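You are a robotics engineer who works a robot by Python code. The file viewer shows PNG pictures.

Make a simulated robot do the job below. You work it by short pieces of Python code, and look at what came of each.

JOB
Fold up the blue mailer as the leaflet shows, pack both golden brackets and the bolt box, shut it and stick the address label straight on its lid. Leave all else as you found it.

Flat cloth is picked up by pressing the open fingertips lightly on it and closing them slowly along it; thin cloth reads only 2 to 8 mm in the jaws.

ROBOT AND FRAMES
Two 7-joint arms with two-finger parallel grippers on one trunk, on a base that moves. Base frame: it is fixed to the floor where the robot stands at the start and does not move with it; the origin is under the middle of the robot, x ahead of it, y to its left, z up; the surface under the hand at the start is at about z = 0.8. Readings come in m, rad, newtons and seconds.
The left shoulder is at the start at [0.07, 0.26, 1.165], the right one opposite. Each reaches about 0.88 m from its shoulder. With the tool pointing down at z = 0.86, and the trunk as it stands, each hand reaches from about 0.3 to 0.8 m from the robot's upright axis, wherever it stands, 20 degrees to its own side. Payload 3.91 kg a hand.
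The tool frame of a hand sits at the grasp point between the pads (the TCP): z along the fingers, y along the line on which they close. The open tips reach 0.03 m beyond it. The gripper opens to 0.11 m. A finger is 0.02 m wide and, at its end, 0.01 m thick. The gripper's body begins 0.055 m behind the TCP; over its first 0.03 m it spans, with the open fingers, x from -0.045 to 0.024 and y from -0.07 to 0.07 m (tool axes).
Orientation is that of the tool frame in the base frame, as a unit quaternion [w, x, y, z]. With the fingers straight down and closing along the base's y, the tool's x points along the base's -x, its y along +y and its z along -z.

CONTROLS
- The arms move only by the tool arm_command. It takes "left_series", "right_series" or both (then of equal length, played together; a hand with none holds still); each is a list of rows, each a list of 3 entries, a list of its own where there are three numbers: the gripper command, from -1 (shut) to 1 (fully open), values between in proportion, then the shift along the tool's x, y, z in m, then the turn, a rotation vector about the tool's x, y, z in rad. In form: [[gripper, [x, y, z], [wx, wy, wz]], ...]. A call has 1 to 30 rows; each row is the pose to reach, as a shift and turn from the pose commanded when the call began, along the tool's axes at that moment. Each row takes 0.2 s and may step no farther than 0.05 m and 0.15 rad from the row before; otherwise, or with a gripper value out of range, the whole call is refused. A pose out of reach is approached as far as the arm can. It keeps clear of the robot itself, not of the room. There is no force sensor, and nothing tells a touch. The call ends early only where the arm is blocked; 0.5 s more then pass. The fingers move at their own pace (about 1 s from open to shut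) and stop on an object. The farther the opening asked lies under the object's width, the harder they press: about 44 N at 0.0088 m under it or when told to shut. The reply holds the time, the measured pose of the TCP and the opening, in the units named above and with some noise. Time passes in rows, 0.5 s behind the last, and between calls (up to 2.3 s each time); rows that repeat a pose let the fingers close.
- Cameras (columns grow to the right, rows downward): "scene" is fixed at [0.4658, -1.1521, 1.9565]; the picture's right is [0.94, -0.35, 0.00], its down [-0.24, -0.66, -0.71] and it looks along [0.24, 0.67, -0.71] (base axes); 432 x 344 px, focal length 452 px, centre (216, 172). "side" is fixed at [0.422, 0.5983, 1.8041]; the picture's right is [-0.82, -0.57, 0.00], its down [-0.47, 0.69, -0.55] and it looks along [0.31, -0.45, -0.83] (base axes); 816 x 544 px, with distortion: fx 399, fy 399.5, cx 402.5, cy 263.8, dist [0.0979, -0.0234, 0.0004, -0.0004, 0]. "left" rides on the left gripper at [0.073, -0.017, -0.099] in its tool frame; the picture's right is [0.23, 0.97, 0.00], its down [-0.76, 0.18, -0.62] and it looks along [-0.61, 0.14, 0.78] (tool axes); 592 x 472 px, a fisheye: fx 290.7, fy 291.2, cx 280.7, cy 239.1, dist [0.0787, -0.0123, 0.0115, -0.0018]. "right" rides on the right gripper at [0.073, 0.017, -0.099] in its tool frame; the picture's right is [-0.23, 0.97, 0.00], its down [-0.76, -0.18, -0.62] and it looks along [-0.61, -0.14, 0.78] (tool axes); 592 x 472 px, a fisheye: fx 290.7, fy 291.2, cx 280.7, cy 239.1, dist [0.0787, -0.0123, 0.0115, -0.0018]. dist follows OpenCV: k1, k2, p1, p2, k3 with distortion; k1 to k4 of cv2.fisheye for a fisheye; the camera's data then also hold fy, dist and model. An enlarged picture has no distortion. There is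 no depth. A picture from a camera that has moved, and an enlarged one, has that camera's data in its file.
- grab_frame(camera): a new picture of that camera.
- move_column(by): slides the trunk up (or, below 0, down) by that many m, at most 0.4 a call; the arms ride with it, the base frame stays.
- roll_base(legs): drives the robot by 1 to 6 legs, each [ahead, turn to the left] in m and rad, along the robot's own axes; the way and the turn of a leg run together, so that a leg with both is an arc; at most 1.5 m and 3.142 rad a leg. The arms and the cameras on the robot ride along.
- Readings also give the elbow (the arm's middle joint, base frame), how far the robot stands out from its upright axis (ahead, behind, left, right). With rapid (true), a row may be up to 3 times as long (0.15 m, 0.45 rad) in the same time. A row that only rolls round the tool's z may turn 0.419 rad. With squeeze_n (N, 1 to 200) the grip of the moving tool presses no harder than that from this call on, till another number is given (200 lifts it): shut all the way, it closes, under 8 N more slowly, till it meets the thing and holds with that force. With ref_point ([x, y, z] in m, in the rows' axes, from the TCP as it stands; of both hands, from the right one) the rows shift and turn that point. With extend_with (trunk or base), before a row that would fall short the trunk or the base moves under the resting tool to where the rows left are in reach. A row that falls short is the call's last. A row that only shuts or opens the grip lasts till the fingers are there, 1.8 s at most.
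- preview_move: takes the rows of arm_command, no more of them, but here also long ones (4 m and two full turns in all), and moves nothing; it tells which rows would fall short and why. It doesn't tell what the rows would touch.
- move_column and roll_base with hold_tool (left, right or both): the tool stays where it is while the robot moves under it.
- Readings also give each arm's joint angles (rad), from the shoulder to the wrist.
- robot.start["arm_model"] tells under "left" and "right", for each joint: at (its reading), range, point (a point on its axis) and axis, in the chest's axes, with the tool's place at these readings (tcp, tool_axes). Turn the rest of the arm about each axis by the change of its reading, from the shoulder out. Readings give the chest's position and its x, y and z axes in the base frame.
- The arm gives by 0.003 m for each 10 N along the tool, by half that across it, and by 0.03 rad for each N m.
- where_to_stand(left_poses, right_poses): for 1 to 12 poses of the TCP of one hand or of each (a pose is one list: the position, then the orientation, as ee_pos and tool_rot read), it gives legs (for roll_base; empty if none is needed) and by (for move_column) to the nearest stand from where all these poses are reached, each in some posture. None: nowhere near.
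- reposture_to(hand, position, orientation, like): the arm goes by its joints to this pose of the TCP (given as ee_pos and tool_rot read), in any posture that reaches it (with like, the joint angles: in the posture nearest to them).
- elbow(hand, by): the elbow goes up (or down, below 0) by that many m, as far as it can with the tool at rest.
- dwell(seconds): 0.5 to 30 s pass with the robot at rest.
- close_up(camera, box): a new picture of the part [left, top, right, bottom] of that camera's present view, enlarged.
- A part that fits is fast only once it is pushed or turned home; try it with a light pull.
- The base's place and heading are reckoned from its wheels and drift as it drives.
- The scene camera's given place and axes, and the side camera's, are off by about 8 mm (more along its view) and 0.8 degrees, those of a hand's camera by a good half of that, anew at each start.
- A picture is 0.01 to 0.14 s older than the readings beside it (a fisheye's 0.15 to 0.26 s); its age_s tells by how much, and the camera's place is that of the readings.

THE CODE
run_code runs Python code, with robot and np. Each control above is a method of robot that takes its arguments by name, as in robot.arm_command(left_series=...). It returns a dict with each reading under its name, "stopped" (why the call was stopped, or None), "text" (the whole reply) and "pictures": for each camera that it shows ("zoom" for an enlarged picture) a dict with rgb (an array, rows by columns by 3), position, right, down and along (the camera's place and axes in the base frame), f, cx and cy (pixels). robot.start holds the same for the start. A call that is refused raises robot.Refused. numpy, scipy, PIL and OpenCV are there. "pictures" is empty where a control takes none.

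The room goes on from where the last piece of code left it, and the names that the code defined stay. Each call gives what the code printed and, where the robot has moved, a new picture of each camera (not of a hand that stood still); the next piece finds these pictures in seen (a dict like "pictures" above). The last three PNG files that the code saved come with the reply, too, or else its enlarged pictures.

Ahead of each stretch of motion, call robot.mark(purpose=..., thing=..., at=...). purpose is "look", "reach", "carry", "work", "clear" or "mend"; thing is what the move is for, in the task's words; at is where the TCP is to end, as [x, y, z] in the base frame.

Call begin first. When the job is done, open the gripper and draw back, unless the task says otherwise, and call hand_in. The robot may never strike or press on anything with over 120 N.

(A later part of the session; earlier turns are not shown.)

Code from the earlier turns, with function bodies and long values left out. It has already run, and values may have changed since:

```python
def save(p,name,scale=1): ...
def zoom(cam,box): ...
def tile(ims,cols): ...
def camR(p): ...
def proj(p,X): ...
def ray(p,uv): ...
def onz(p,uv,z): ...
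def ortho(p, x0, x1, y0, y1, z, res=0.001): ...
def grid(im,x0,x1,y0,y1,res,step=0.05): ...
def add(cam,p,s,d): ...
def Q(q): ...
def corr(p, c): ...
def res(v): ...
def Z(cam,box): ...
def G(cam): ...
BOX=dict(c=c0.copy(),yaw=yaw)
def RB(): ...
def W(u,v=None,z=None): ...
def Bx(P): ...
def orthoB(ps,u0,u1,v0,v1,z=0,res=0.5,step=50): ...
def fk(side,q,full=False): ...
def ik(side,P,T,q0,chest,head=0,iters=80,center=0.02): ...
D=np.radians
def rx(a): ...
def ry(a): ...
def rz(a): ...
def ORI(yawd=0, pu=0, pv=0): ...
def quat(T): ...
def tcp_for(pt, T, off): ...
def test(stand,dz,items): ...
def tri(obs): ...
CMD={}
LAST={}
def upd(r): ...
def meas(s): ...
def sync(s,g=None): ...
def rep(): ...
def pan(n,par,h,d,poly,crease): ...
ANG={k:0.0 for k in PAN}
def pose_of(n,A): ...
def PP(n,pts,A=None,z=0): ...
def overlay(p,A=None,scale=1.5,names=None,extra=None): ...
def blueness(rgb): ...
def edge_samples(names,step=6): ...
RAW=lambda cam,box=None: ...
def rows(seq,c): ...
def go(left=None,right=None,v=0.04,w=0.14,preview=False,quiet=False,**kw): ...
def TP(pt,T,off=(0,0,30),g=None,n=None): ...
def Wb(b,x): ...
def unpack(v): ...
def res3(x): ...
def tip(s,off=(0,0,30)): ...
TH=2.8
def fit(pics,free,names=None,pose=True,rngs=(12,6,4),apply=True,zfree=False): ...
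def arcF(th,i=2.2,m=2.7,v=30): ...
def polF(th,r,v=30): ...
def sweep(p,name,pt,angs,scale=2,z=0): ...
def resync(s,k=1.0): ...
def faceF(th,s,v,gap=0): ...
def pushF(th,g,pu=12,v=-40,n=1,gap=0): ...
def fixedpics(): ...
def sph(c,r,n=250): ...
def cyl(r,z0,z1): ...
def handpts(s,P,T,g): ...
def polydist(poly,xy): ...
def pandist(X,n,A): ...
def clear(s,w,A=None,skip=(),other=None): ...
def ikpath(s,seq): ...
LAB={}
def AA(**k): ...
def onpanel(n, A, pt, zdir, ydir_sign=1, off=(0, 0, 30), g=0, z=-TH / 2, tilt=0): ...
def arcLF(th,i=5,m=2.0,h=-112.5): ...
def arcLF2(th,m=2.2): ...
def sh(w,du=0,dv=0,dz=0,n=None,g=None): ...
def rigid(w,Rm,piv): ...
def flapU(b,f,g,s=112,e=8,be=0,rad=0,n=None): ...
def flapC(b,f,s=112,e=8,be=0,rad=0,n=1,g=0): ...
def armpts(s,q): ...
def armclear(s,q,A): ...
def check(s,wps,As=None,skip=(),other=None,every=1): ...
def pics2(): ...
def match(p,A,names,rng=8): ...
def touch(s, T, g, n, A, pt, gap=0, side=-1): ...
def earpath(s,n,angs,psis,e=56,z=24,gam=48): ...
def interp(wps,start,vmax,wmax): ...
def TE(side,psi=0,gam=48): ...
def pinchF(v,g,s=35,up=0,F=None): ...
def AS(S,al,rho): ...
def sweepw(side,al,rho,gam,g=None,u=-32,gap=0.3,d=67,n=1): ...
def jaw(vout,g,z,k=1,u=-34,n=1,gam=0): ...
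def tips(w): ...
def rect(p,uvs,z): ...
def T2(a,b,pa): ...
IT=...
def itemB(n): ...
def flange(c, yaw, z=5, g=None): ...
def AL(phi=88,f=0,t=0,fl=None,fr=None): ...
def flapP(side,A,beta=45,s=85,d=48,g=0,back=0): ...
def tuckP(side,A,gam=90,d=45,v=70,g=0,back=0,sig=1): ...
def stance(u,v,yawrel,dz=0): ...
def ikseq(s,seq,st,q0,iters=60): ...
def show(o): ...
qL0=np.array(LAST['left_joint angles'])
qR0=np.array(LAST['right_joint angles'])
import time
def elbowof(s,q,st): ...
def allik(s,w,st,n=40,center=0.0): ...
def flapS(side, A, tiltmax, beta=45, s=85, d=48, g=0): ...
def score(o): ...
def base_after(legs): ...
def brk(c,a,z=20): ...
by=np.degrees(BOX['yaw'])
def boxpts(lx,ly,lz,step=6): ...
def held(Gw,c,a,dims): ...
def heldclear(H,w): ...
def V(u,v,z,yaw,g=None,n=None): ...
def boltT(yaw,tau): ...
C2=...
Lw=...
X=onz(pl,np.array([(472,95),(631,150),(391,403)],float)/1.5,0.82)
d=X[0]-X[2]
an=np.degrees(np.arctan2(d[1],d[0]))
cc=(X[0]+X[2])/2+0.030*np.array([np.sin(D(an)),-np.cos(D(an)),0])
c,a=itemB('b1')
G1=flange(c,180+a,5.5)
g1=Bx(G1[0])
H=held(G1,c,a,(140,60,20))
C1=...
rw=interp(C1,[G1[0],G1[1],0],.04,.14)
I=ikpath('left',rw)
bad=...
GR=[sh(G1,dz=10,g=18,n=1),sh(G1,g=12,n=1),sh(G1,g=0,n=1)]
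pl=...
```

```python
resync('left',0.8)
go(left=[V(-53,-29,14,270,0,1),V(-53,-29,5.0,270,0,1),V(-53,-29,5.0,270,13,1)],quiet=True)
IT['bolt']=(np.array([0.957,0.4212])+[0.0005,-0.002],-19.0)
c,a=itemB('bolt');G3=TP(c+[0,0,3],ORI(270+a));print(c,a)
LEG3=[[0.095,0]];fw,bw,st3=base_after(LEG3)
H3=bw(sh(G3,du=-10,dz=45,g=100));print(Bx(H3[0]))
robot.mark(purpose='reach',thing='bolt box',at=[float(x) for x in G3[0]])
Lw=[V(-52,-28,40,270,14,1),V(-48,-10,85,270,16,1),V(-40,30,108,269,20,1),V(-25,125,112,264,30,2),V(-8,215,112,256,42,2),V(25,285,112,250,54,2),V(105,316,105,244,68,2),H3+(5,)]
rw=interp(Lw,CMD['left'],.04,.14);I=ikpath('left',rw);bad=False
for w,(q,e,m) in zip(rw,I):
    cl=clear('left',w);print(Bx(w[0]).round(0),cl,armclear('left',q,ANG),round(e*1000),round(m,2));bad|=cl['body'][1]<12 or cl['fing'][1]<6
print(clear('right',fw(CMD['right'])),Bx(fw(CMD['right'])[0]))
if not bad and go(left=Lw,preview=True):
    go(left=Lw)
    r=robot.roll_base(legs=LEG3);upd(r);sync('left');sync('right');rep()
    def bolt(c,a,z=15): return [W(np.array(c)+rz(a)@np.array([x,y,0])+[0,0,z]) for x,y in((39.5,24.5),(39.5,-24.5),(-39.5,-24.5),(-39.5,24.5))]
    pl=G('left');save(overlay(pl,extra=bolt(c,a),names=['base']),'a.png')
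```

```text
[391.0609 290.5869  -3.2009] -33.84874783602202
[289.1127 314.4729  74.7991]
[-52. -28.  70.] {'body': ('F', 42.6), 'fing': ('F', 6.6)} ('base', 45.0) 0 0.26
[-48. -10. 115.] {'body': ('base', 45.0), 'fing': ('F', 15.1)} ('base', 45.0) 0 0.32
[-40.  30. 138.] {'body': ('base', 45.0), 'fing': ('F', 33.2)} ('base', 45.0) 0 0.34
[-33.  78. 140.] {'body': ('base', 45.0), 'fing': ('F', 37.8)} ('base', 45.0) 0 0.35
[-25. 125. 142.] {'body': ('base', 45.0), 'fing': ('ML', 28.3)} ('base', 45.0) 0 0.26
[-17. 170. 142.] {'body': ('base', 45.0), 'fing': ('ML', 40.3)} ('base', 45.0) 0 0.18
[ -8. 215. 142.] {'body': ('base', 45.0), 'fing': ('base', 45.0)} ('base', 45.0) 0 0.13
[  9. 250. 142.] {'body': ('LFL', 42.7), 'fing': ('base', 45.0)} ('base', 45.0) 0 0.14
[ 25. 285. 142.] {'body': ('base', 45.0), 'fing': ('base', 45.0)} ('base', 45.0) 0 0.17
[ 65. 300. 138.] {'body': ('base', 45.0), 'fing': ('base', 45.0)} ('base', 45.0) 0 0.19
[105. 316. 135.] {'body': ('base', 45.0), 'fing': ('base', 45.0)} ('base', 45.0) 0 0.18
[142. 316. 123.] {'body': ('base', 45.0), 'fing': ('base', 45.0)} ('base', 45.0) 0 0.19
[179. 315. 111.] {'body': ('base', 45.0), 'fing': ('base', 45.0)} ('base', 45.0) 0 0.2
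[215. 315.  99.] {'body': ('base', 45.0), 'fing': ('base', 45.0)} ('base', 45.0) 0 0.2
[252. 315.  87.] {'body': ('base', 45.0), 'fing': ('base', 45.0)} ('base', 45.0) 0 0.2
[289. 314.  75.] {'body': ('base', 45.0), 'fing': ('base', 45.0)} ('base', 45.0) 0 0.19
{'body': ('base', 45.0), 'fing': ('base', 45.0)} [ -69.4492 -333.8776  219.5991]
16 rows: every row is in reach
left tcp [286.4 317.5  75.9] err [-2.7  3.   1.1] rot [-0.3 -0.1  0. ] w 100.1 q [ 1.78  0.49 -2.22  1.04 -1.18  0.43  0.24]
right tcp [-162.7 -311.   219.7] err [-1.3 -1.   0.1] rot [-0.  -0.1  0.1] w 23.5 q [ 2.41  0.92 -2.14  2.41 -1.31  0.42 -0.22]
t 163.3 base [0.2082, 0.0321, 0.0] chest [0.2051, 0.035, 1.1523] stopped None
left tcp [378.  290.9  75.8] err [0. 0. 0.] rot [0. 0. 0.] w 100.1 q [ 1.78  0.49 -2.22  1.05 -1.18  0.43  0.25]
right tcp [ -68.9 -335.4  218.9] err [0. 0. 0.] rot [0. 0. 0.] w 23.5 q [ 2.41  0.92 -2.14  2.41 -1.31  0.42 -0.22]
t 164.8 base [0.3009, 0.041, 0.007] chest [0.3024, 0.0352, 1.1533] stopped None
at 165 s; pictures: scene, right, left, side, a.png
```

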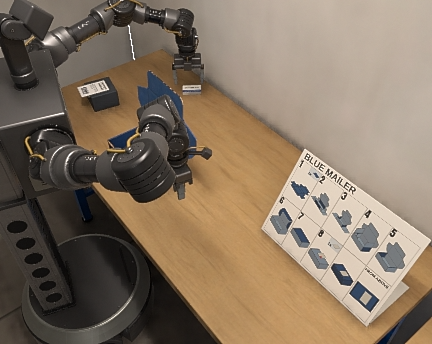

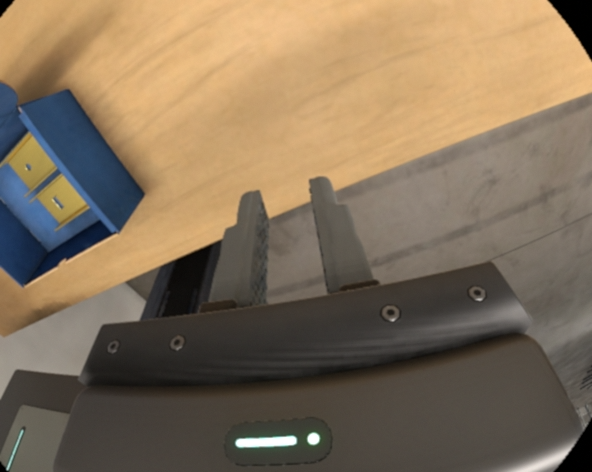

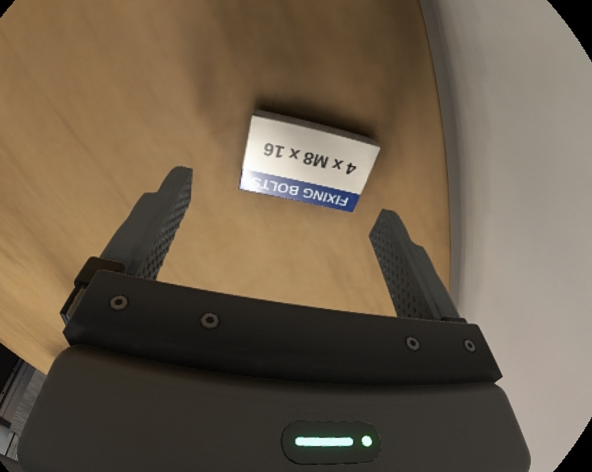

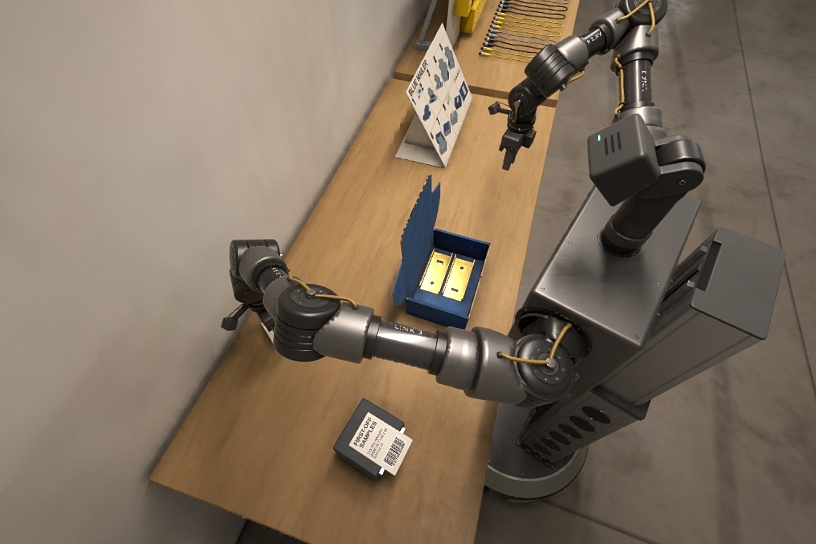

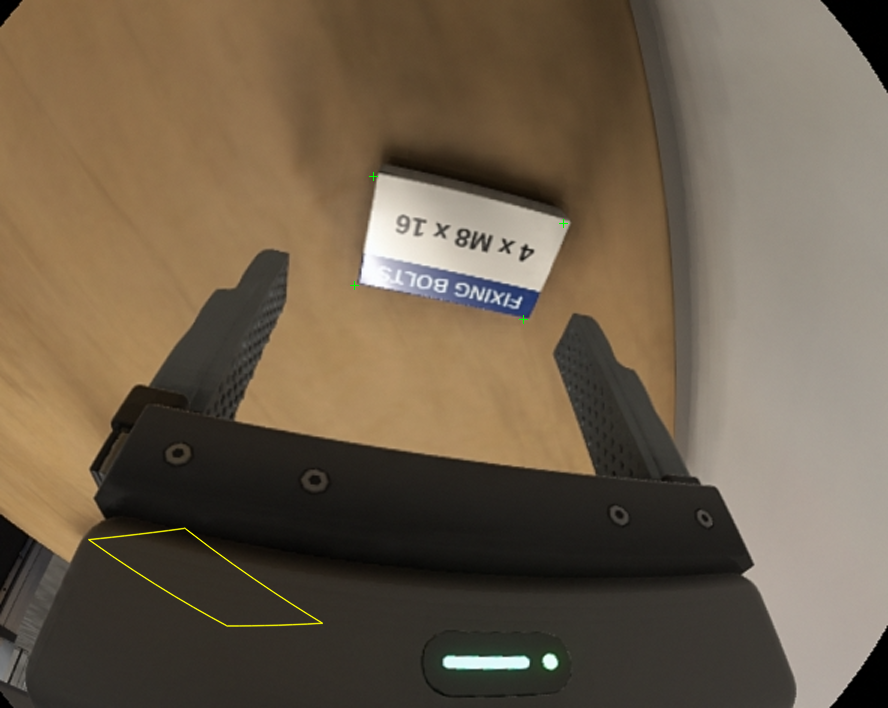

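```python
ANG.update(B=86.5,lid=-1.5,F=88,T=0,LFL=0,LFR=0)
def AL(phi=95,f=0,t=0,fl=None,fr=None,B=None):
    A=dict(ANG);A['B']=float(np.interp(phi,[70,95],[90,ANG['B']])) if B is None else B;A['lid']=180-A['B']-phi;A['LFL']=f if fl is None else fl;A['LFR']=f if fr is None else fr;A['T']=t;return A
seqT=[AL(93,0,t) for t in(0,25,50,75,105)]
seqF=[AL(93,0,64),AL(92,30,64),AL(90,60,64),AL(85,92,64),AL(74,92,64),AL(63,92,64),AL(52,92,64)]
for beta,s_,d_ in((27,72,50),(22,70,52),(32,72,50)):
    print(beta,[clear('left',flapP('left',A,beta,s_,d_,2.5),A,skip=('LFL',)) for A in(seqF[0],seqF[3],seqF[-1])])
for gam in(45,60,70):
    print(gam,[clear('right',tuckP('right',A,gam,30,72,2.5,sig=-1),A,skip=('T',),other=flapP('left',A,27,72,50,2.5)) for A in(seqT[0],seqT[2],seqT[-1])])
press=[TP(PP('lid',(165.5+85,-25),AL(p,92,64),-TH),ORI(180,0,15)) for p in(52,25,0)]
push=[TP(PP('T',(325.5+60,20),AL(p,92,t),-TH),ORI(165,25,-20)) for p,t in((45,64),(33,104),(24,104))]
t0=time.time()
for u_ in(-540,-580,-620):
  for v_,yr in((125,0),(120,-5),(85,0)):
    for dz in(0,-0.1):
        st=stance(u_,v_,yr,dz);r=[]
        r.append(score(ikseq('left',[V(-30,200,112,130),V(0,76,100,90),V(0,76,3,90)],st,qL0+[0,0,0,-.8,0,.3,-1],40)))
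        r.append(score(ikseq('right',[tuckP('right',A,60,30,72,sig=-1) for A in seqT],st,qR0+[0,0,0,-.8,0,.5,.8],40)))
        r.append(score(ikseq('left',[flapP('left',A,27,72,50) for A in seqF],st,qL0+[0,.4,0,-.6,0,.5,-2],40)))
        r.append(score(ikseq('right',[flapP('right',A,27,72,50) for A in seqF],st,qR0+[0,0,0,-.8,0,.8,-2],40)))
        r.append(score(ikseq('right',press,st,qR0+[0,0,0,-.8,0,.3,0],40)));r.append(score(ikseq('left',push,st,qL0+[0,0,0,-.5,0,0,0],40)))
        print(u_,v_,yr,dz,[(a,float(b)) for a,b in r])
print(time.time()-t0)
```

```text
27 [{'body': ('LFL', 24.5), 'fing': ('lid', 39.7)}, {'body': ('T', 11.0), 'fing': ('T', 38.6)}, {'body': ('T', 11.0), 'fing': ('ML', 15.1)}]
22 [{'body': ('LFL', 23.2), 'fing': ('lid', 41.3)}, {'body': ('T', 3.9), 'fing': ('T', 36.2)}, {'body': ('T', 3.9), 'fing': ('ML', 12.7)}]
32 [{'body': ('LFL', 25.0), 'fing': ('lid', 40.1)}, {'body': ('T', 21.1), 'fing': ('lid', 39.7)}, {'body': ('T', 21.1), 'fing': ('ML', 14.7)}]
45 [{'body': ('T', 32.5), 'fing': ('lid', 21.6), 'other': 200.0}, {'body': ('T', 32.5), 'fing': ('lid', 21.6), 'other': 203.6}, {'body': ('T', 32.5), 'fing': ('lid', 17.8), 'other': 214.3}]
60 [{'body': ('T', 34.8), 'fing': ('lid', 20.0), 'other': 201.9}, {'body': ('T', 34.8), 'fing': ('lid', 20.0), 'other': 205.7}, {'body': ('LFR', 25.3), 'fing': ('lid', 16.3), 'other': 216.7}]
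70 [{'body': ('LFR', 30.6), 'fing': ('lid', 19.2), 'other': 203.3}, {'body': ('LFR', 22.4), 'fing': ('lid', 19.2), 'other': 207.2}, {'body': ('LFR', 18.9), 'fing': ('lid', 15.6), 'other': 218.4}]
-540 125 0 0 [(0, 0.18), (0, 0.54), (167, 0.02), (200, 0.02), (0, 0.34), (0, 0.27)]
-540 125 0 -0.1 [(0, 0.18), (0, 0.52), (55, 0.02), (214, 0.02), (0, 0.31), (0, 0.31)]
-540 120 -5 0 [(0, 0.3), (0, 0.56), (165, 0.02), (303, 0.02), (0, 0.36), (0, 0.34)]
-540 120 -5 -0.1 [(0, 0.29), (0, 0.57), (45, 0.02), (1, 0.02), (0, 0.33), (0, 0.38)]
-540 85 0 0 [(0, 0.3), (0, 0.57), (160, 0.02), (312, 0.02), (0, 0.36), (0, 0.36)]
-540 85 0 -0.1 [(0, 0.29), (0, 0.53), (30, 0.02), (128, 0.02), (0, 0.33), (0, 0.39)]
-580 125 0 0 [(0, 0.11), (0, 0.57), (66, 0.02), (213, 0.02), (0, 0.33), (0, 0.33)]
-580 125 0 -0.1 [(0, 0.09), (0, 0.58), (1, 0.02), (5, 0.02), (0, 0.3), (0, 0.34)]
-580 120 -5 0 [(0, 0.28), (0, 0.64), (64, 0.02), (1, 0.02), (0, 0.34), (0, 0.36)]
-580 120 -5 -0.1 [(0, 0.26), (0, 0.54), (0, 0.04), (31, 0.02), (0, 0.32), (0, 0.38)]
-580 85 0 0 [(0, 0.24), (0, 0.57), (41, 0.02), (185, 0.02), (0, 0.34), (0, 0.38)]
-580 85 0 -0.1 [(0, 0.22), (0, 0.59), (0, 0.08), (0, 0.08), (0, 0.31), (0, 0.4)]
-620 125 0 0 [(38, 0.02), (0, 0.5), (0, 0.02), (27, 0.02), (0, 0.31), (0, 0.36)]
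-620 125 0 -0.1 [(25, 0.02), (0, 0.44), (0, 0.09), (106, 0.02), (0, 0.29), (0, 0.36)]
-620 120 -5 0 [(0, 0.19), (0, 0.37), (0, 0.02), (73, 0.02), (0, 0.33), (0, 0.38)]
-620 120 -5 -0.1 [(0, 0.16), (1901, 0.02), (0, 0.08), (733, 0.02), (0, 0.31), (0, 0.38)]
-620 85 0 0 [(0, 0.12), (0, 0.59), (0, 0.02), (0, 0.05), (0, 0.32), (0, 0.4)]
-620 85 0 -0.1 [(0, 0.1), (0, 0.49), (0, 0.1), (63, 0.02), (0, 0.31), (0, 0.4)]
20.552398681640625
at 165 s; pictures: none, as the robot has not moved
```

```python
seqF=[AL(93,0,64),AL(92,30,64),AL(90,60,64),AL(85,92,64),AL(76,92,64),AL(66,92,64),AL(57,92,64)]
def LH_(yawd,cam,pitch=0):
    # horizontal hand pointing along yawd (box frame), closing vertically, camera on the left (cam=1) or right (-1); pitch>0 points down
    z=np.array([1.,0,0]);x=np.array([0,cam*1.,0]);return RB()@rz(yawd)@ry(pitch)@np.array([x,np.cross(z,x),z]).T
labc=np.mean([LAB[k] for k in LAB],0);labyaw=np.degrees(np.arctan2(*((LAB['bl']+LAB['br']-LAB['fl']-LAB['fr'])[[1,0]])))-by;print(Bx(labc),labyaw)
fe=Bx((LAB['fr']+LAB['fl'])/2)
def best(s,w,st,n=24):
    S=allik(s,w,st,n,center=0.02)
    if not S: return None
    q,m=max(S,key=lambda x:x[1]);return q.round(2).tolist(),round(float(m),2)
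t0=time.time()
for u_,v_,yr,dz in[(-560,85,0,-.1),(-575,85,0,-.1),(-590,85,0,-.1),(-575,85,0,-.05),(-575,85,0,-.15),(-575,50,0,-.1),(-590,50,0,-.1),(-575,50,0,-.15),(-590,20,0,-.1)]:
    st=stance(u_,v_,yr,dz);r=[]
    r.append(score(ikseq('left',[flapP('left',A,28,72,50) for A in seqF],st,qL0+[0,.4,0,-.6,0,.5,-2],50)))
    o=ikseq('right',[flapP('right',A,28,72,50) for A in seqF],st,np.array([1.8,.55,-2.1,1.0,-.8,1.0,-2.1]),50);r.append(score(o))
    print(u_,v_,yr,dz,[(a,float(b)) for a,b in r],o[0][0].round(2))
st=stance(-580,70,0,-.1)
for psi in(0,-25):
    for cam in(1,-1):
        print(psi,cam,best('left',TP(fe+rz(labyaw)@np.array([18,0,0]),LH_(labyaw+psi,cam)),st),best('left',TP((-37,-22,98),LH_(psi,cam)),st))
print(time.time()-t0)
```

```text
[ 20.6651 467.3347  75.1626] -9.692988250468648
-560 85 0 -0.1 [(0, 0.11), (0, 0.07)] [ 2.11  0.41 -2.33  1.03 -0.97  1.11 -2.31]
-575 85 0 -0.1 [(0, 0.13), (0, 0.13)] [ 2.09  0.36 -2.42  0.94 -0.89  1.19 -2.28]
-590 85 0 -0.1 [(0, 0.14), (0, 0.07)] [ 2.07  0.31 -2.5   0.85 -0.79  1.27 -2.23]
-575 85 0 -0.05 [(0, 0.08), (0, 0.11)] [ 2.    0.4  -2.31  0.97 -0.94  1.06 -2.33]
-575 85 0 -0.15 [(0, 0.17), (0, 0.03)] [ 2.18  0.31 -2.54  0.9  -0.78  1.33 -2.19]
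-575 50 0 -0.1 [(0, 0.14), (0, 0.15)] [ 2.08  0.33 -2.33  0.96 -0.93  1.13 -2.24]
-590 50 0 -0.1 [(0, 0.15), (0, 0.15)] [ 2.06  0.28 -2.42  0.87 -0.84  1.22 -2.2 ]
-575 50 0 -0.15 [(0, 0.17), (0, 0.11)] [ 2.17  0.28 -2.45  0.92 -0.84  1.28 -2.17]
-590 20 0 -0.1 [(0, 0.15), (0, 0.16)] [ 2.05  0.25 -2.36  0.88 -0.86  1.18 -2.17]
0 1 ([1.24, 1.36, -2.07, 2.18, 0.94, -0.43, -0.55], 0.33) None
0 -1 ([0.07, 0.31, 0.62, 2.18, -0.91, -0.43, 2.36], 0.33) None
-25 1 ([1.09, 1.46, -1.73, 1.91, 0.54, 0.22, -0.26], 0.6) ([0.55, -0.03, -1.25, 2.04, 1.06, -0.8, -1.83], 0.37)
-25 -1 ([-0.02, 0.82, 0.34, 1.9, -0.7, 0.19, 2.52], 0.49) ([0.46, -0.07, -1.15, 2.05, 0.96, -0.78, 1.28], 0.33)
14.528847932815552
at 165 s; pictures: none, as the robot has not moved
```

```python
X=onz(pl,np.array([(378,172),(570,221),(529,319),(359,284)],float)/1.5,0.815);cc=X.mean(0);d=(X[1]-X[0])+(X[2]-X[3]);an=np.degrees(np.arctan2(d[1],d[0]))
print(cc,an,IT['bolt'],[round(np.linalg.norm(X[i]-X[(i+1)%4])*1000,1) for i in range(4)])
IT['bolt']=(cc[:2],an);c,a=itemB('bolt');G3=TP(c+[0,0,2.5],ORI(270+a));g3=Bx(G3[0]);H=held(G3,c,a,(79,49,15))
GR=[sh(G3,dz=22,g=100,n=1),sh(G3,dz=4,g=96,n=1),sh(G3,g=90,n=1),sh(G3,g=73,n=1)]
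UP=[V(g3[0]-5,g3[1],35,270+a-4,73,1),V(345,290,85,215,73,2),V(250,285,112,180,73,5)]
for legs in([[-0.06,0.36],[-0.175,-0.108]],[[-0.09,0.42],[-0.145,-0.168]],[[-0.236,0.252]]):
    fw,bw,st=base_after(legs);print(legs,Bx(st[0]).round(0),round(np.degrees(st[1]-BOX['yaw']),1))
    path=[]
    for i in range(len(legs)):
        for k in(0.33,0.66,1):
            f_,_,_=base_after(legs[:i]+[[legs[i][0]*k,legs[i][1]*k]]);l=f_(UP[-1]);r_=f_(CMD['right'])
            print('   L',Bx(l[0]).round(0),clear('left',l)['body'],heldclear(H,l)[:2],' R',Bx(r_[0]).round(0),clear('right',r_)['body'])
go(left=GR+UP,preview=True)
```

```text
[0.9599 0.42   0.815 ] -19.24768703498193 (array([0.9575, 0.4192]), -19.0) [np.float64(79.9), np.float64(49.8), np.float64(79.5), np.float64(50.1)]
[[-0.06, 0.36], [-0.175, -0.108]] [-575.   83.  350.] -0.1
   L [203. 357. 142.] ('base', 45.0) ('F', 45.0)  R [ -40. -296.  219.] ('base', 45.0)
   L [148. 424. 142.] ('base', 45.0) ('disp', 32.7)  R [ -16. -254.  219.] ('base', 45.0)
   L [ 83. 485. 142.] ('base', 45.0) ('disp', 32.2)  R [   3. -208.  219.] ('base', 45.0)
   L [ 39. 462. 142.] ('base', 45.0) ('disp', 32.2)  R [ -65. -227.  219.] ('base', 45.0)
   L [ -5. 441. 142.] ('base', 45.0) ('disp', 32.2)  R [-135. -244.  219.] ('base', 45.0)
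   L [-52. 421. 142.] ('base', 45.0) ('label', 32.3)  R [-206. -259.  219.] ('base', 45.0)
[[-0.09, 0.42], [-0.145, -0.168]] [-574.   79.  350.] -0.1
   L [188. 370. 142.] ('base', 45.0) ('F', 45.0)  R [ -42. -288.  219.] ('base', 45.0)
   L [115. 446. 142.] ('base', 45.0) ('disp', 32.2)  R [ -22. -238.  219.] ('base', 45.0)
   L [ 29. 513. 142.] ('base', 45.0) ('disp', 32.2)  R [  -9. -184.  219.] ('base', 45.0)
   L [  4. 480. 142.] ('base', 45.0) ('disp', 32.2)  R [ -73. -213.  219.] ('base', 45.0)
   L [-22. 449. 142.] ('base', 45.0) ('disp', 32.2)  R [-138. -239.  219.] ('base', 45.0)
   L [-52. 418. 142.] ('base', 45.0) ('label', 32.3)  R [-206. -262.  219.] ('base', 45.0)
[[-0.236, 0.252]] [-574.  117.  350.] -0.1
   L [155. 350. 142.] ('base', 45.0) ('disp', 44.0)  R [-111. -295.  219.] ('base', 45.0)
   L [ 56. 407. 142.] ('base', 45.0) ('disp', 32.2)  R [-156. -258.  219.] ('base', 45.0)
   L [-51. 456. 142.] ('base', 45.0) ('disp', 32.2)  R [-206. -224.  219.] ('base', 45.0)
13 rows: every row is in reach
at 165 s; pictures: scene, side
```

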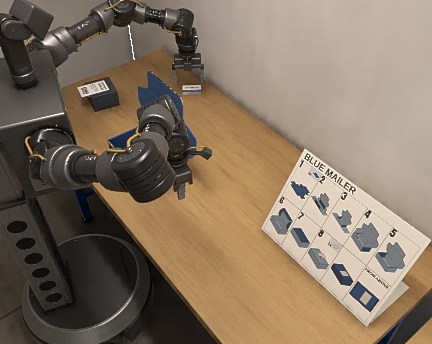

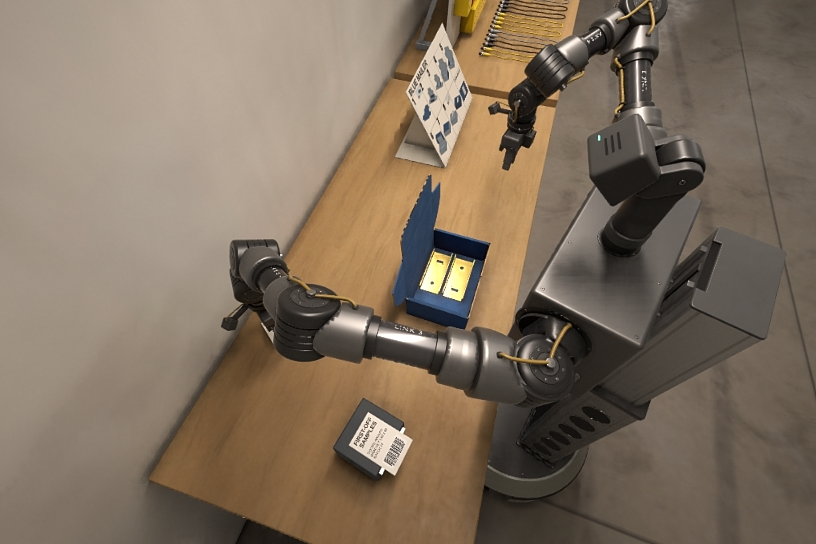

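```python
go(left=GR)
if 0.074<LAST['left_gripper_width']<0.082:
    robot.mark(purpose='carry',thing='bolt box into the blue mailer',at=[float(x) for x in V(0,76,3,90)[0]])
    UP[-1]=V(255,262,112,176,73,5)
    go(left=UP)
    if 0.074<LAST['left_gripper_width']<0.082:
        LEG4=[[-0.06,0.36],[-0.175,-0.108]]
        r=robot.roll_base(legs=LEG4);upd(r);sync('left');sync('right');rep();print(Bx(np.array(LAST['chest position'])),LAST['chest axes'])
        prr=G('right');save(overlay(prr),'a.png');save(overlay(G('left')),'b.png')
```

```text
left tcp [393.7 292.6  29.9] err [0.  1.8 0.6] rot [-0.3  0.   0.1] w 79.0 q [ 1.67  0.42 -2.23  0.85 -1.14  0.47  0.17]
right tcp [ -70.6 -335.3  219.8] err [-1.6  0.1  0.9] rot [-0.  -0.1  0.1] w 23.5 q [ 2.42  0.92 -2.13  2.41 -1.31  0.43 -0.23]
t 166.7 base [0.3007, 0.041, 0.007] chest [0.2996, 0.0357, 1.1489] stopped None
left tcp [254.1 262.2 142.5] err [-0.9  0.2  0.5] rot [ 0.1 -0.1 -0.1] w 79.0 q [ 2.04  0.66 -2.14  1.77 -1.23  0.3  -0.33]
right tcp [ -70.3 -335.3  219.7] err [-1.4  0.2  0.8] rot [-0.  -0.1  0. ] w 23.5 q [ 2.42  0.92 -2.13  2.41 -1.31  0.43 -0.23]
t 169.1 base [0.3007, 0.041, 0.007] chest [0.2998, 0.0358, 1.1489] stopped None
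left tcp [-41.7 398.8 144.1] err [0. 0. 0.] rot [0. 0. 0.] w 79.0 q [ 2.04  0.66 -2.14  1.77 -1.23  0.3  -0.33]
right tcp [-211.5 -259.3  220.3] err [0. 0. 0.] rot [0. 0. 0.] w 23.5 q [ 2.42  0.92 -2.13  2.41 -1.31  0.43 -0.23]
t 172.0 base [0.0795, -0.0261, 0.249] chest [0.0733, -0.03, 1.1492] stopped None
[-578.7276   82.98    345.9991] [[0.9685, 0.2488, 0.0017], [-0.2488, 0.9685, 0.0002], [-0.0016, -0.0007, 1.0]]
at 172 s; pictures: scene, right, left, side, a.png, b.png
```

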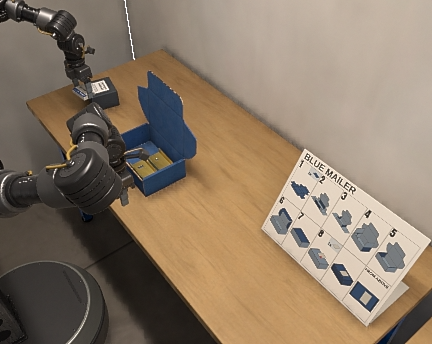

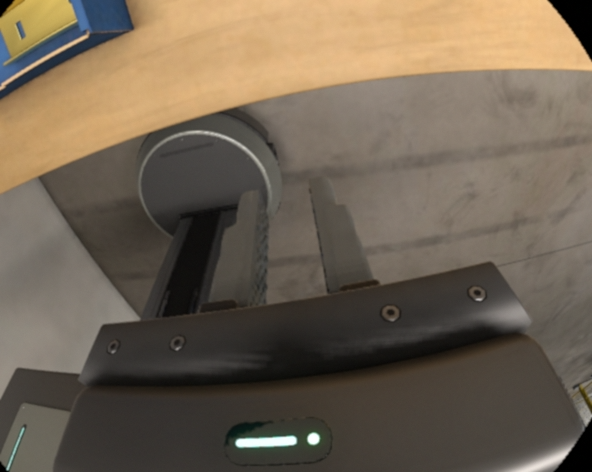

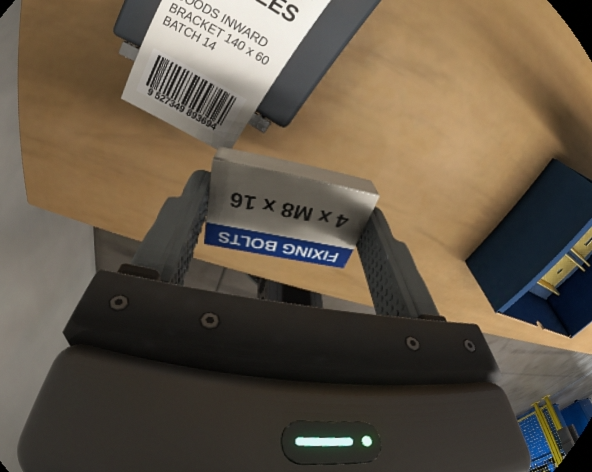

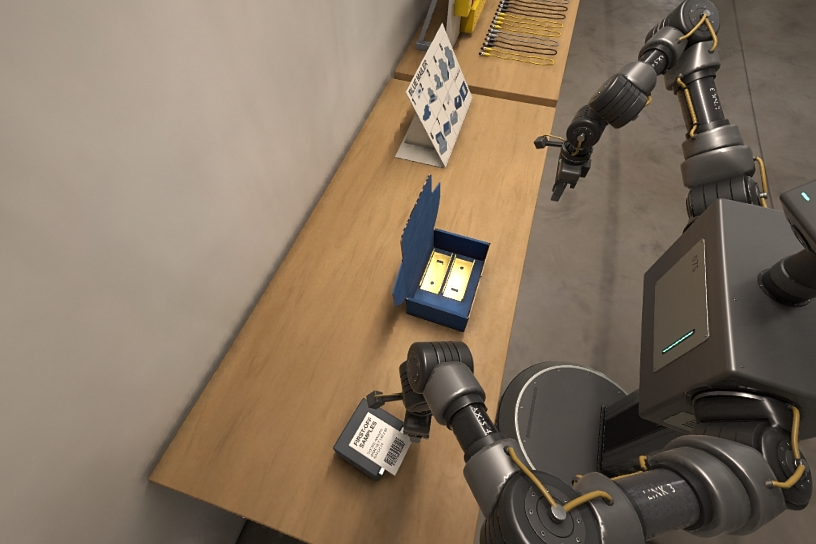

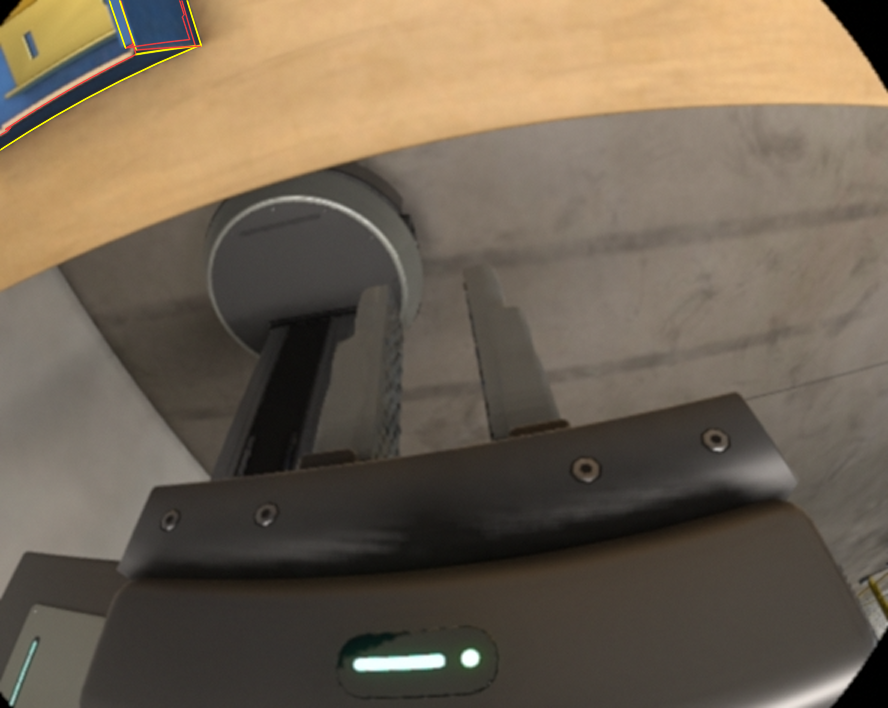

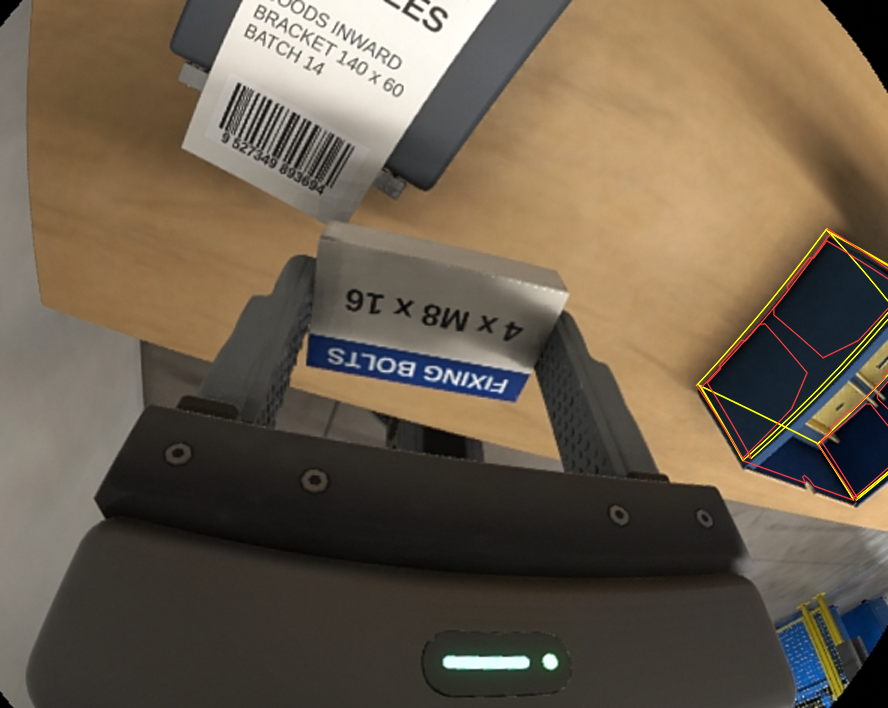

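```python
ps=pics2()
b_=(BOX['c'].copy(),BOX['yaw'])
fit(ps,['B','lid','LFL','LFR','T'],names=['base','B','lid','T','LFL','LFR','OL','OR'],rngs=(6,4,3))
print('true box centre rel. odometry model',((BOX['c']-b_[0])@RB()*1000).round(1));BOXT=(BOX['c'].copy(),BOX['yaw']);BOX['c'],BOX['yaw']=b_
pl=G('left');plz=Z('left',[440,140,592,350])
fit([pl,plz,prr],[],names=['base','F','OL','ML','OR','MR'],rngs=(5,4,3),apply=False)
Lw=[V(-45,300,113,165,73,3),V(-38,190,113,132,73,4),V(-15,110,112,104,73,4),V(0,78,111,90,73,2)]
TS=sh(tuckP('right',ANG,60,30,72,34,back=75,sig=-1),dz=100)
Rw=[TS+(13,)]
for s,wps in(('left',Lw),('right',Rw)):
    rw=interp(wps,CMD[s],.04,.14);I=ikpath(s,rw);print(len(rw))
    for w,(q,e,m) in list(zip(rw,I))[::-2][::-1]: print(Bx(w[0]).round(0),clear(s,w),heldclear(H,w) if s=='left' else '',armclear(s,q,ANG),q.round(2),round(e*1000),round(m,2))
print(clear('left',sh(Lw[-1],dz=-108)),heldclear(H,sh(Lw[-1],dz=-108)),clear('right',sh(TS,dz=-100)))
go(left=Lw,right=Rw,preview=True)
```

```text
shift uv [-2.3 -0.2  0. ] yaw 0.08 {'B': (np.float64(87.0), np.float64(0.8)), 'lid': (np.float64(-2.0), np.float64(1.1)), 'LFL': (np.float64(0.4), np.float64(0.8)), 'LFR': (np.float64(0.7), np.float64(0.8)), 'T': (np.float64(3.3), np.float64(0.7))} n [143, 122] rms 0.39
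true box centre rel. odometry model [-2.3 -0.2  0. ]
shift uv [-1.2  0.7  0. ] yaw 0.2 {} n [57, 19, 22] rms 1.0
13
[-43. 366. 144.] {'body': ('base', 45.0), 'fing': ('disp', 39.1)} ('disp', 34.4, np.float64(111.0)) ('base', 45.0) [ 2.    0.61 -2.08  1.78 -1.25  0.29 -0.4 ] 0 0.22
[-45. 300. 143.] {'body': ('base', 45.0), 'fing': ('base', 45.0)} ('F', 45.0, np.float64(110.5)) ('base', 45.0) [ 1.99  0.47 -2.06  1.78 -1.21  0.3  -0.55] 0 0.25
[-41. 245. 143.] {'body': ('base', 45.0), 'fing': ('base', 45.0)} ('F', 45.0, np.float64(110.5)) ('base', 45.0) [ 1.98  0.34 -2.04  1.73 -1.19  0.33 -0.75] 0 0.28
[-38. 190. 143.] {'body': ('base', 45.0), 'fing': ('ML', 38.5)} ('ML', 32.8, np.float64(110.5)) ('base', 45.0) [ 1.97  0.21 -2.03  1.65 -1.17  0.36 -0.97] 0 0.3
[-26. 150. 142.] {'body': ('base', 45.0), 'fing': ('ML', 28.8)} ('ML', 26.3, np.float64(110.0)) ('base', 45.0) [ 1.96  0.1  -2.03  1.52 -1.17  0.4  -1.22] 0 0.3
[-15. 110. 142.] {'body': ('base', 45.0), 'fing': ('ML', 28.3)} ('ML', 25.8, np.float64(109.5)) ('base', 45.0) [ 1.94 -0.02 -2.04  1.38 -1.17  0.45 -1.49] 0 0.3
[ -0.  78. 141.] {'body': ('lid', 37.8), 'fing': ('lid', 37.8)} ('IL', 30.1, np.float64(108.5)) ('base', 45.0) [ 1.93 -0.13 -2.08  1.2  -1.16  0.53 -1.78] 0 0.27
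13
[-187. -252.  236.] {'body': ('base', 45.0), 'fing': ('base', 45.0)}  ('base', 45.0) [ 2.36  0.91 -2.07  2.25 -1.35  0.53 -0.23] 0 0.11
[-139. -237.  267.] {'body': ('base', 45.0), 'fing': ('base', 45.0)}  ('base', 45.0) [ 2.34  0.82 -2.11  1.94 -1.33  0.74 -0.21] 0 0.14
[ -91. -222.  299.] {'body': ('base', 45.0), 'fing': ('base', 45.0)}  ('base', 45.0) [ 2.32  0.7  -2.18  1.63 -1.29  0.97 -0.15] 0 0.17
[ -42. -207.  330.] {'body': ('base', 45.0), 'fing': ('base', 45.0)}  ('base', 45.0) [ 2.3   0.58 -2.3   1.34 -1.22  1.23 -0.03] 0 0.25
[   6. -193.  361.] {'body': ('base', 45.0), 'fing': ('base', 45.0)}  ('base', 45.0) [ 2.26  0.51 -2.37  1.12 -0.98  1.45  0.33] 0 0.2
[  54. -178.  393.] {'body': ('base', 45.0), 'fing': ('base', 45.0)}  ('base', 45.0) [ 2.16  0.5  -2.26  0.92 -0.73  1.52  0.81] 0 0.3
[ 103. -163.  424.] {'body': ('base', 45.0), 'fing': ('base', 45.0)}  ('base', 45.0) [ 2.06  0.47 -2.11  0.71 -0.55  1.52  1.24] 0 0.45
{'body': ('ML', 14.3), 'fing': ('base', 3.0)} ('IL', 16.1, np.float64(0.5)) {'body': ('base', 45.0), 'fing': ('T', 29.9)}
13 rows: every row is in reach
at 172 s; pictures: scene, side, 352_zoom.png, 353_zoom.png, 355_zoom.png
```

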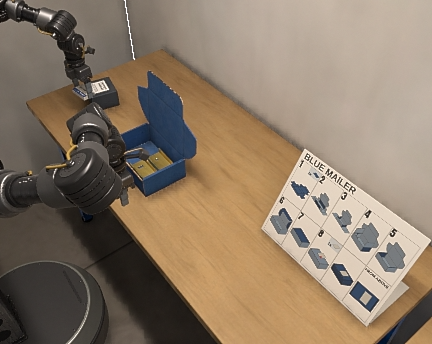

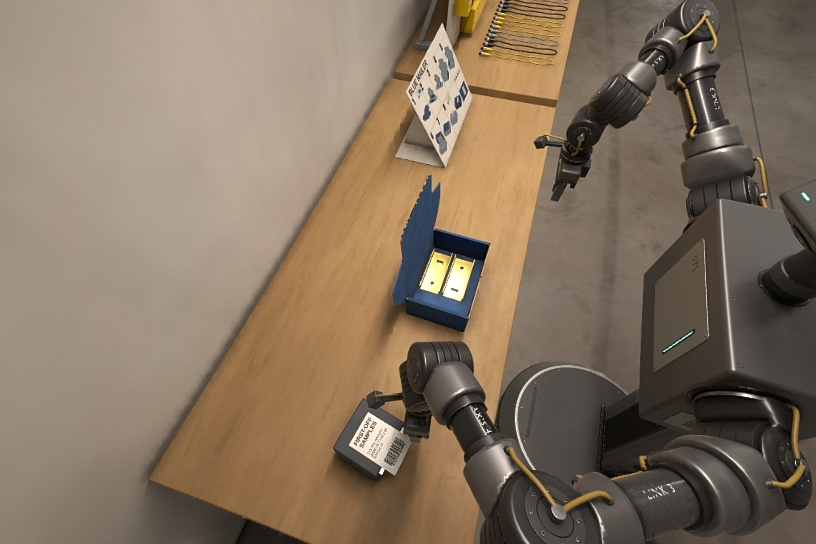

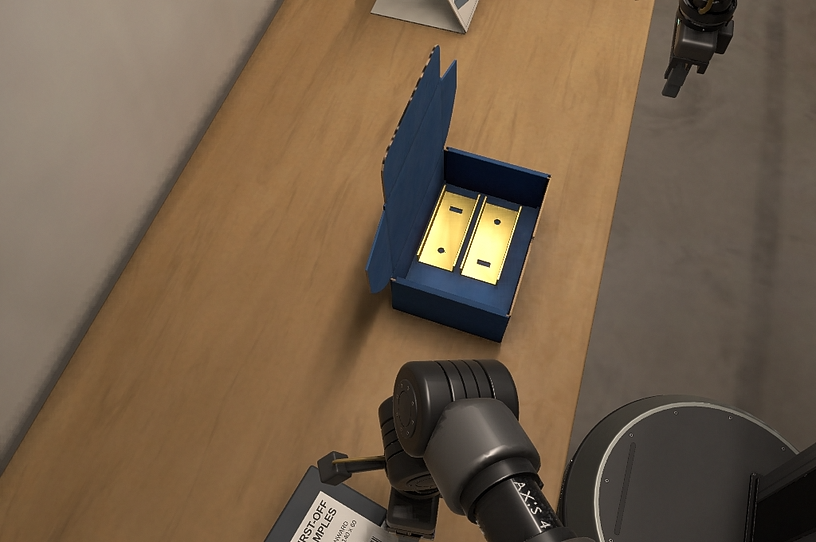

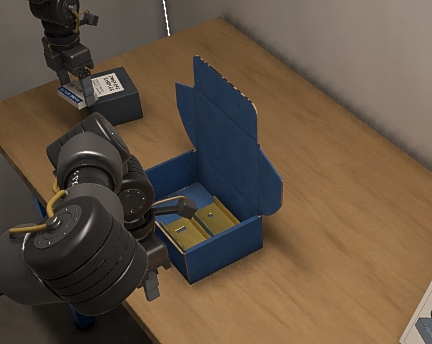

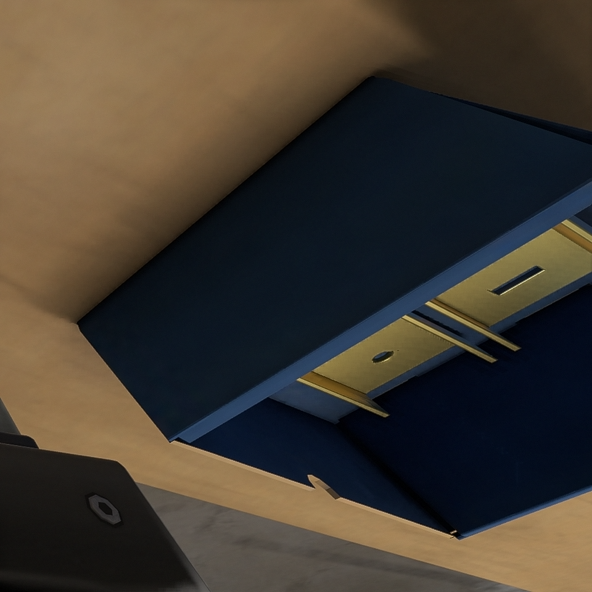

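```python
BOX['c']=W(-1.7,0.2,0);BOX['yaw']+=D(0.1);by=np.degrees(BOX['yaw'])
Lw=[V(-43,300,113,165,73,3),V(-36,190,113,132,73,4),V(-14,110,112,104,73,4),V(0,77,111,90,73,2)]
TS=sh(tuckP('right',ANG,60,30,72,34,back=75,sig=-1),dz=100)
go(left=Lw,right=[TS+(13,)])
pl=G('left');save(overlay(pl),'a.png');save(overlay(G('right')),'b.png')
```

```text
left tcp [ -0.7  77.1 140.1] err [-0.7  0.1 -0.9] rot [-0.2  0.1  0.2] w 79.0 q [ 1.99 -0.15 -2.21  1.27 -1.    0.6  -1.67]
right tcp [ 101.7 -163.7  423.5] err [-1.  -0.8 -0.3] rot [-0.1  0.1 -0.1] w 33.9 q [ 2.06  0.35 -2.19  0.52 -0.94  1.66  0.86]
t 176.4 base [0.0797, -0.026, 0.249] chest [0.0747, -0.0288, 1.1501] stopped None
at 176 s; pictures: scene, right, left, side, a.png, b.png
```

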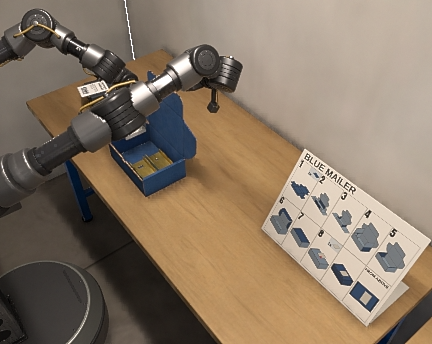

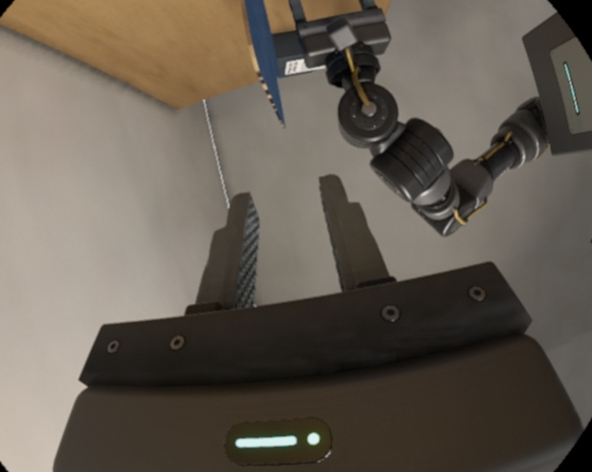

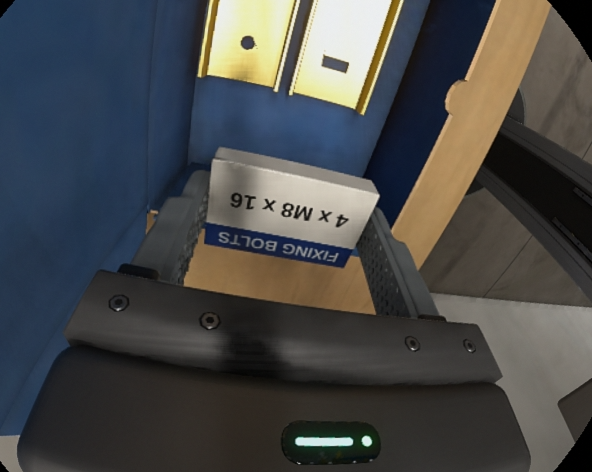

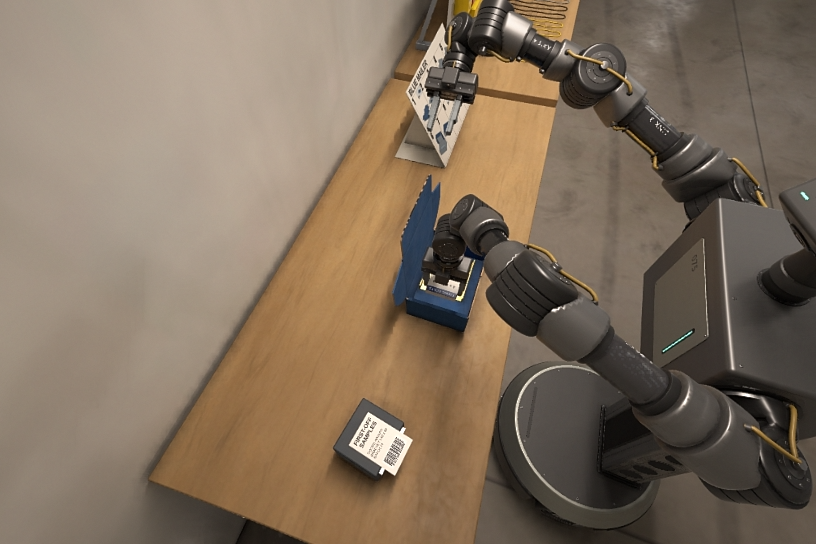

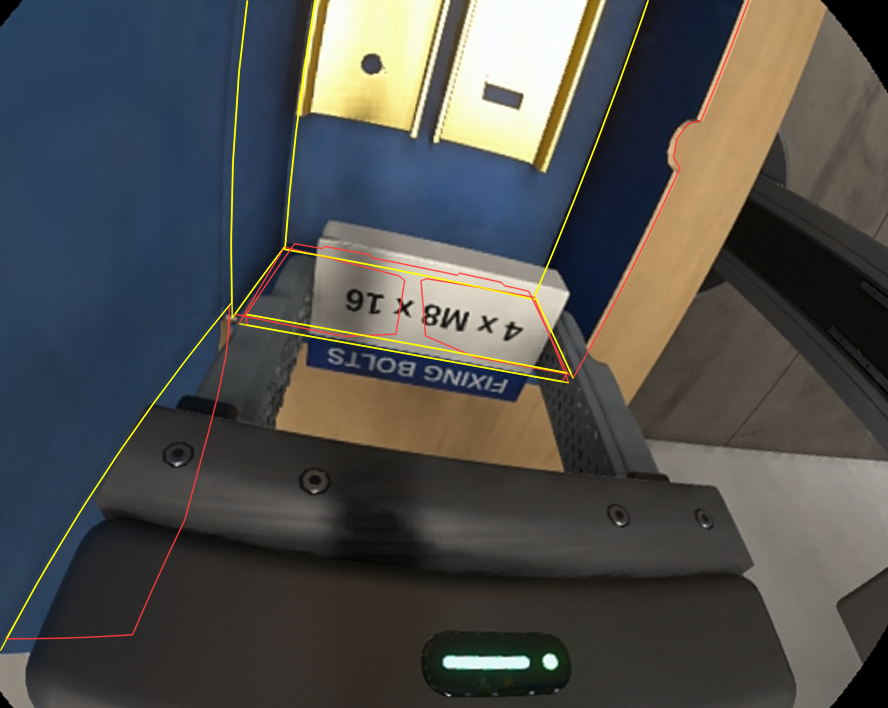

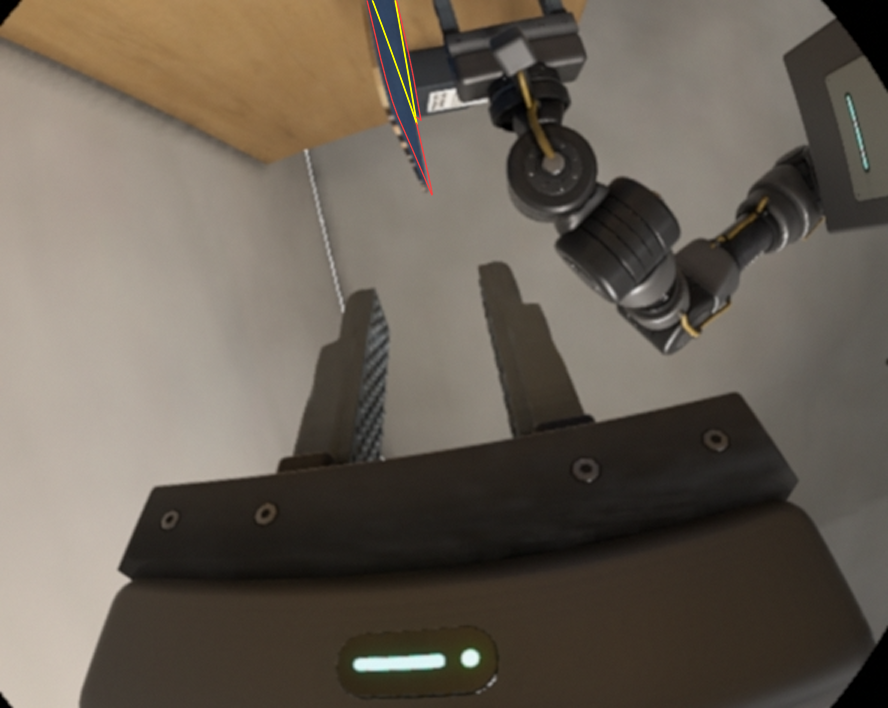

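```python
print(Bx(onz(pl,np.array([(301,115),(546,171)],float)/1.5,0.8232)).round(0))
r=robot.move_column(by=-0.1);upd(r);sync('left');sync('right');rep()
pr=G('right');prz=Z('right',[170,0,400,300]);save(overlay(pr),'a.png');save(overlay(prz),'b.png');save(overlay(G('left')),'c.png')
```

```text
[[ 76.  40.  20.]
 [-52.  40.  20.]]
left tcp [-0.2 77.8 41.5] err [0. 0. 0.] rot [0. 0. 0.] w 79.0 q [ 2.   -0.15 -2.22  1.28 -0.98  0.61 -1.66]
right tcp [ 101.6 -163.   325. ] err [0. 0. 0.] rot [0. 0. 0.] w 33.9 q [ 2.06  0.36 -2.19  0.52 -0.92  1.65  0.88]
t 178.2 base [0.0797, -0.026, 0.249] chest [0.0752, -0.0297, 1.0487] stopped None
at 178 s; pictures: scene, right, left, side, a.png, b.png, c.png
```

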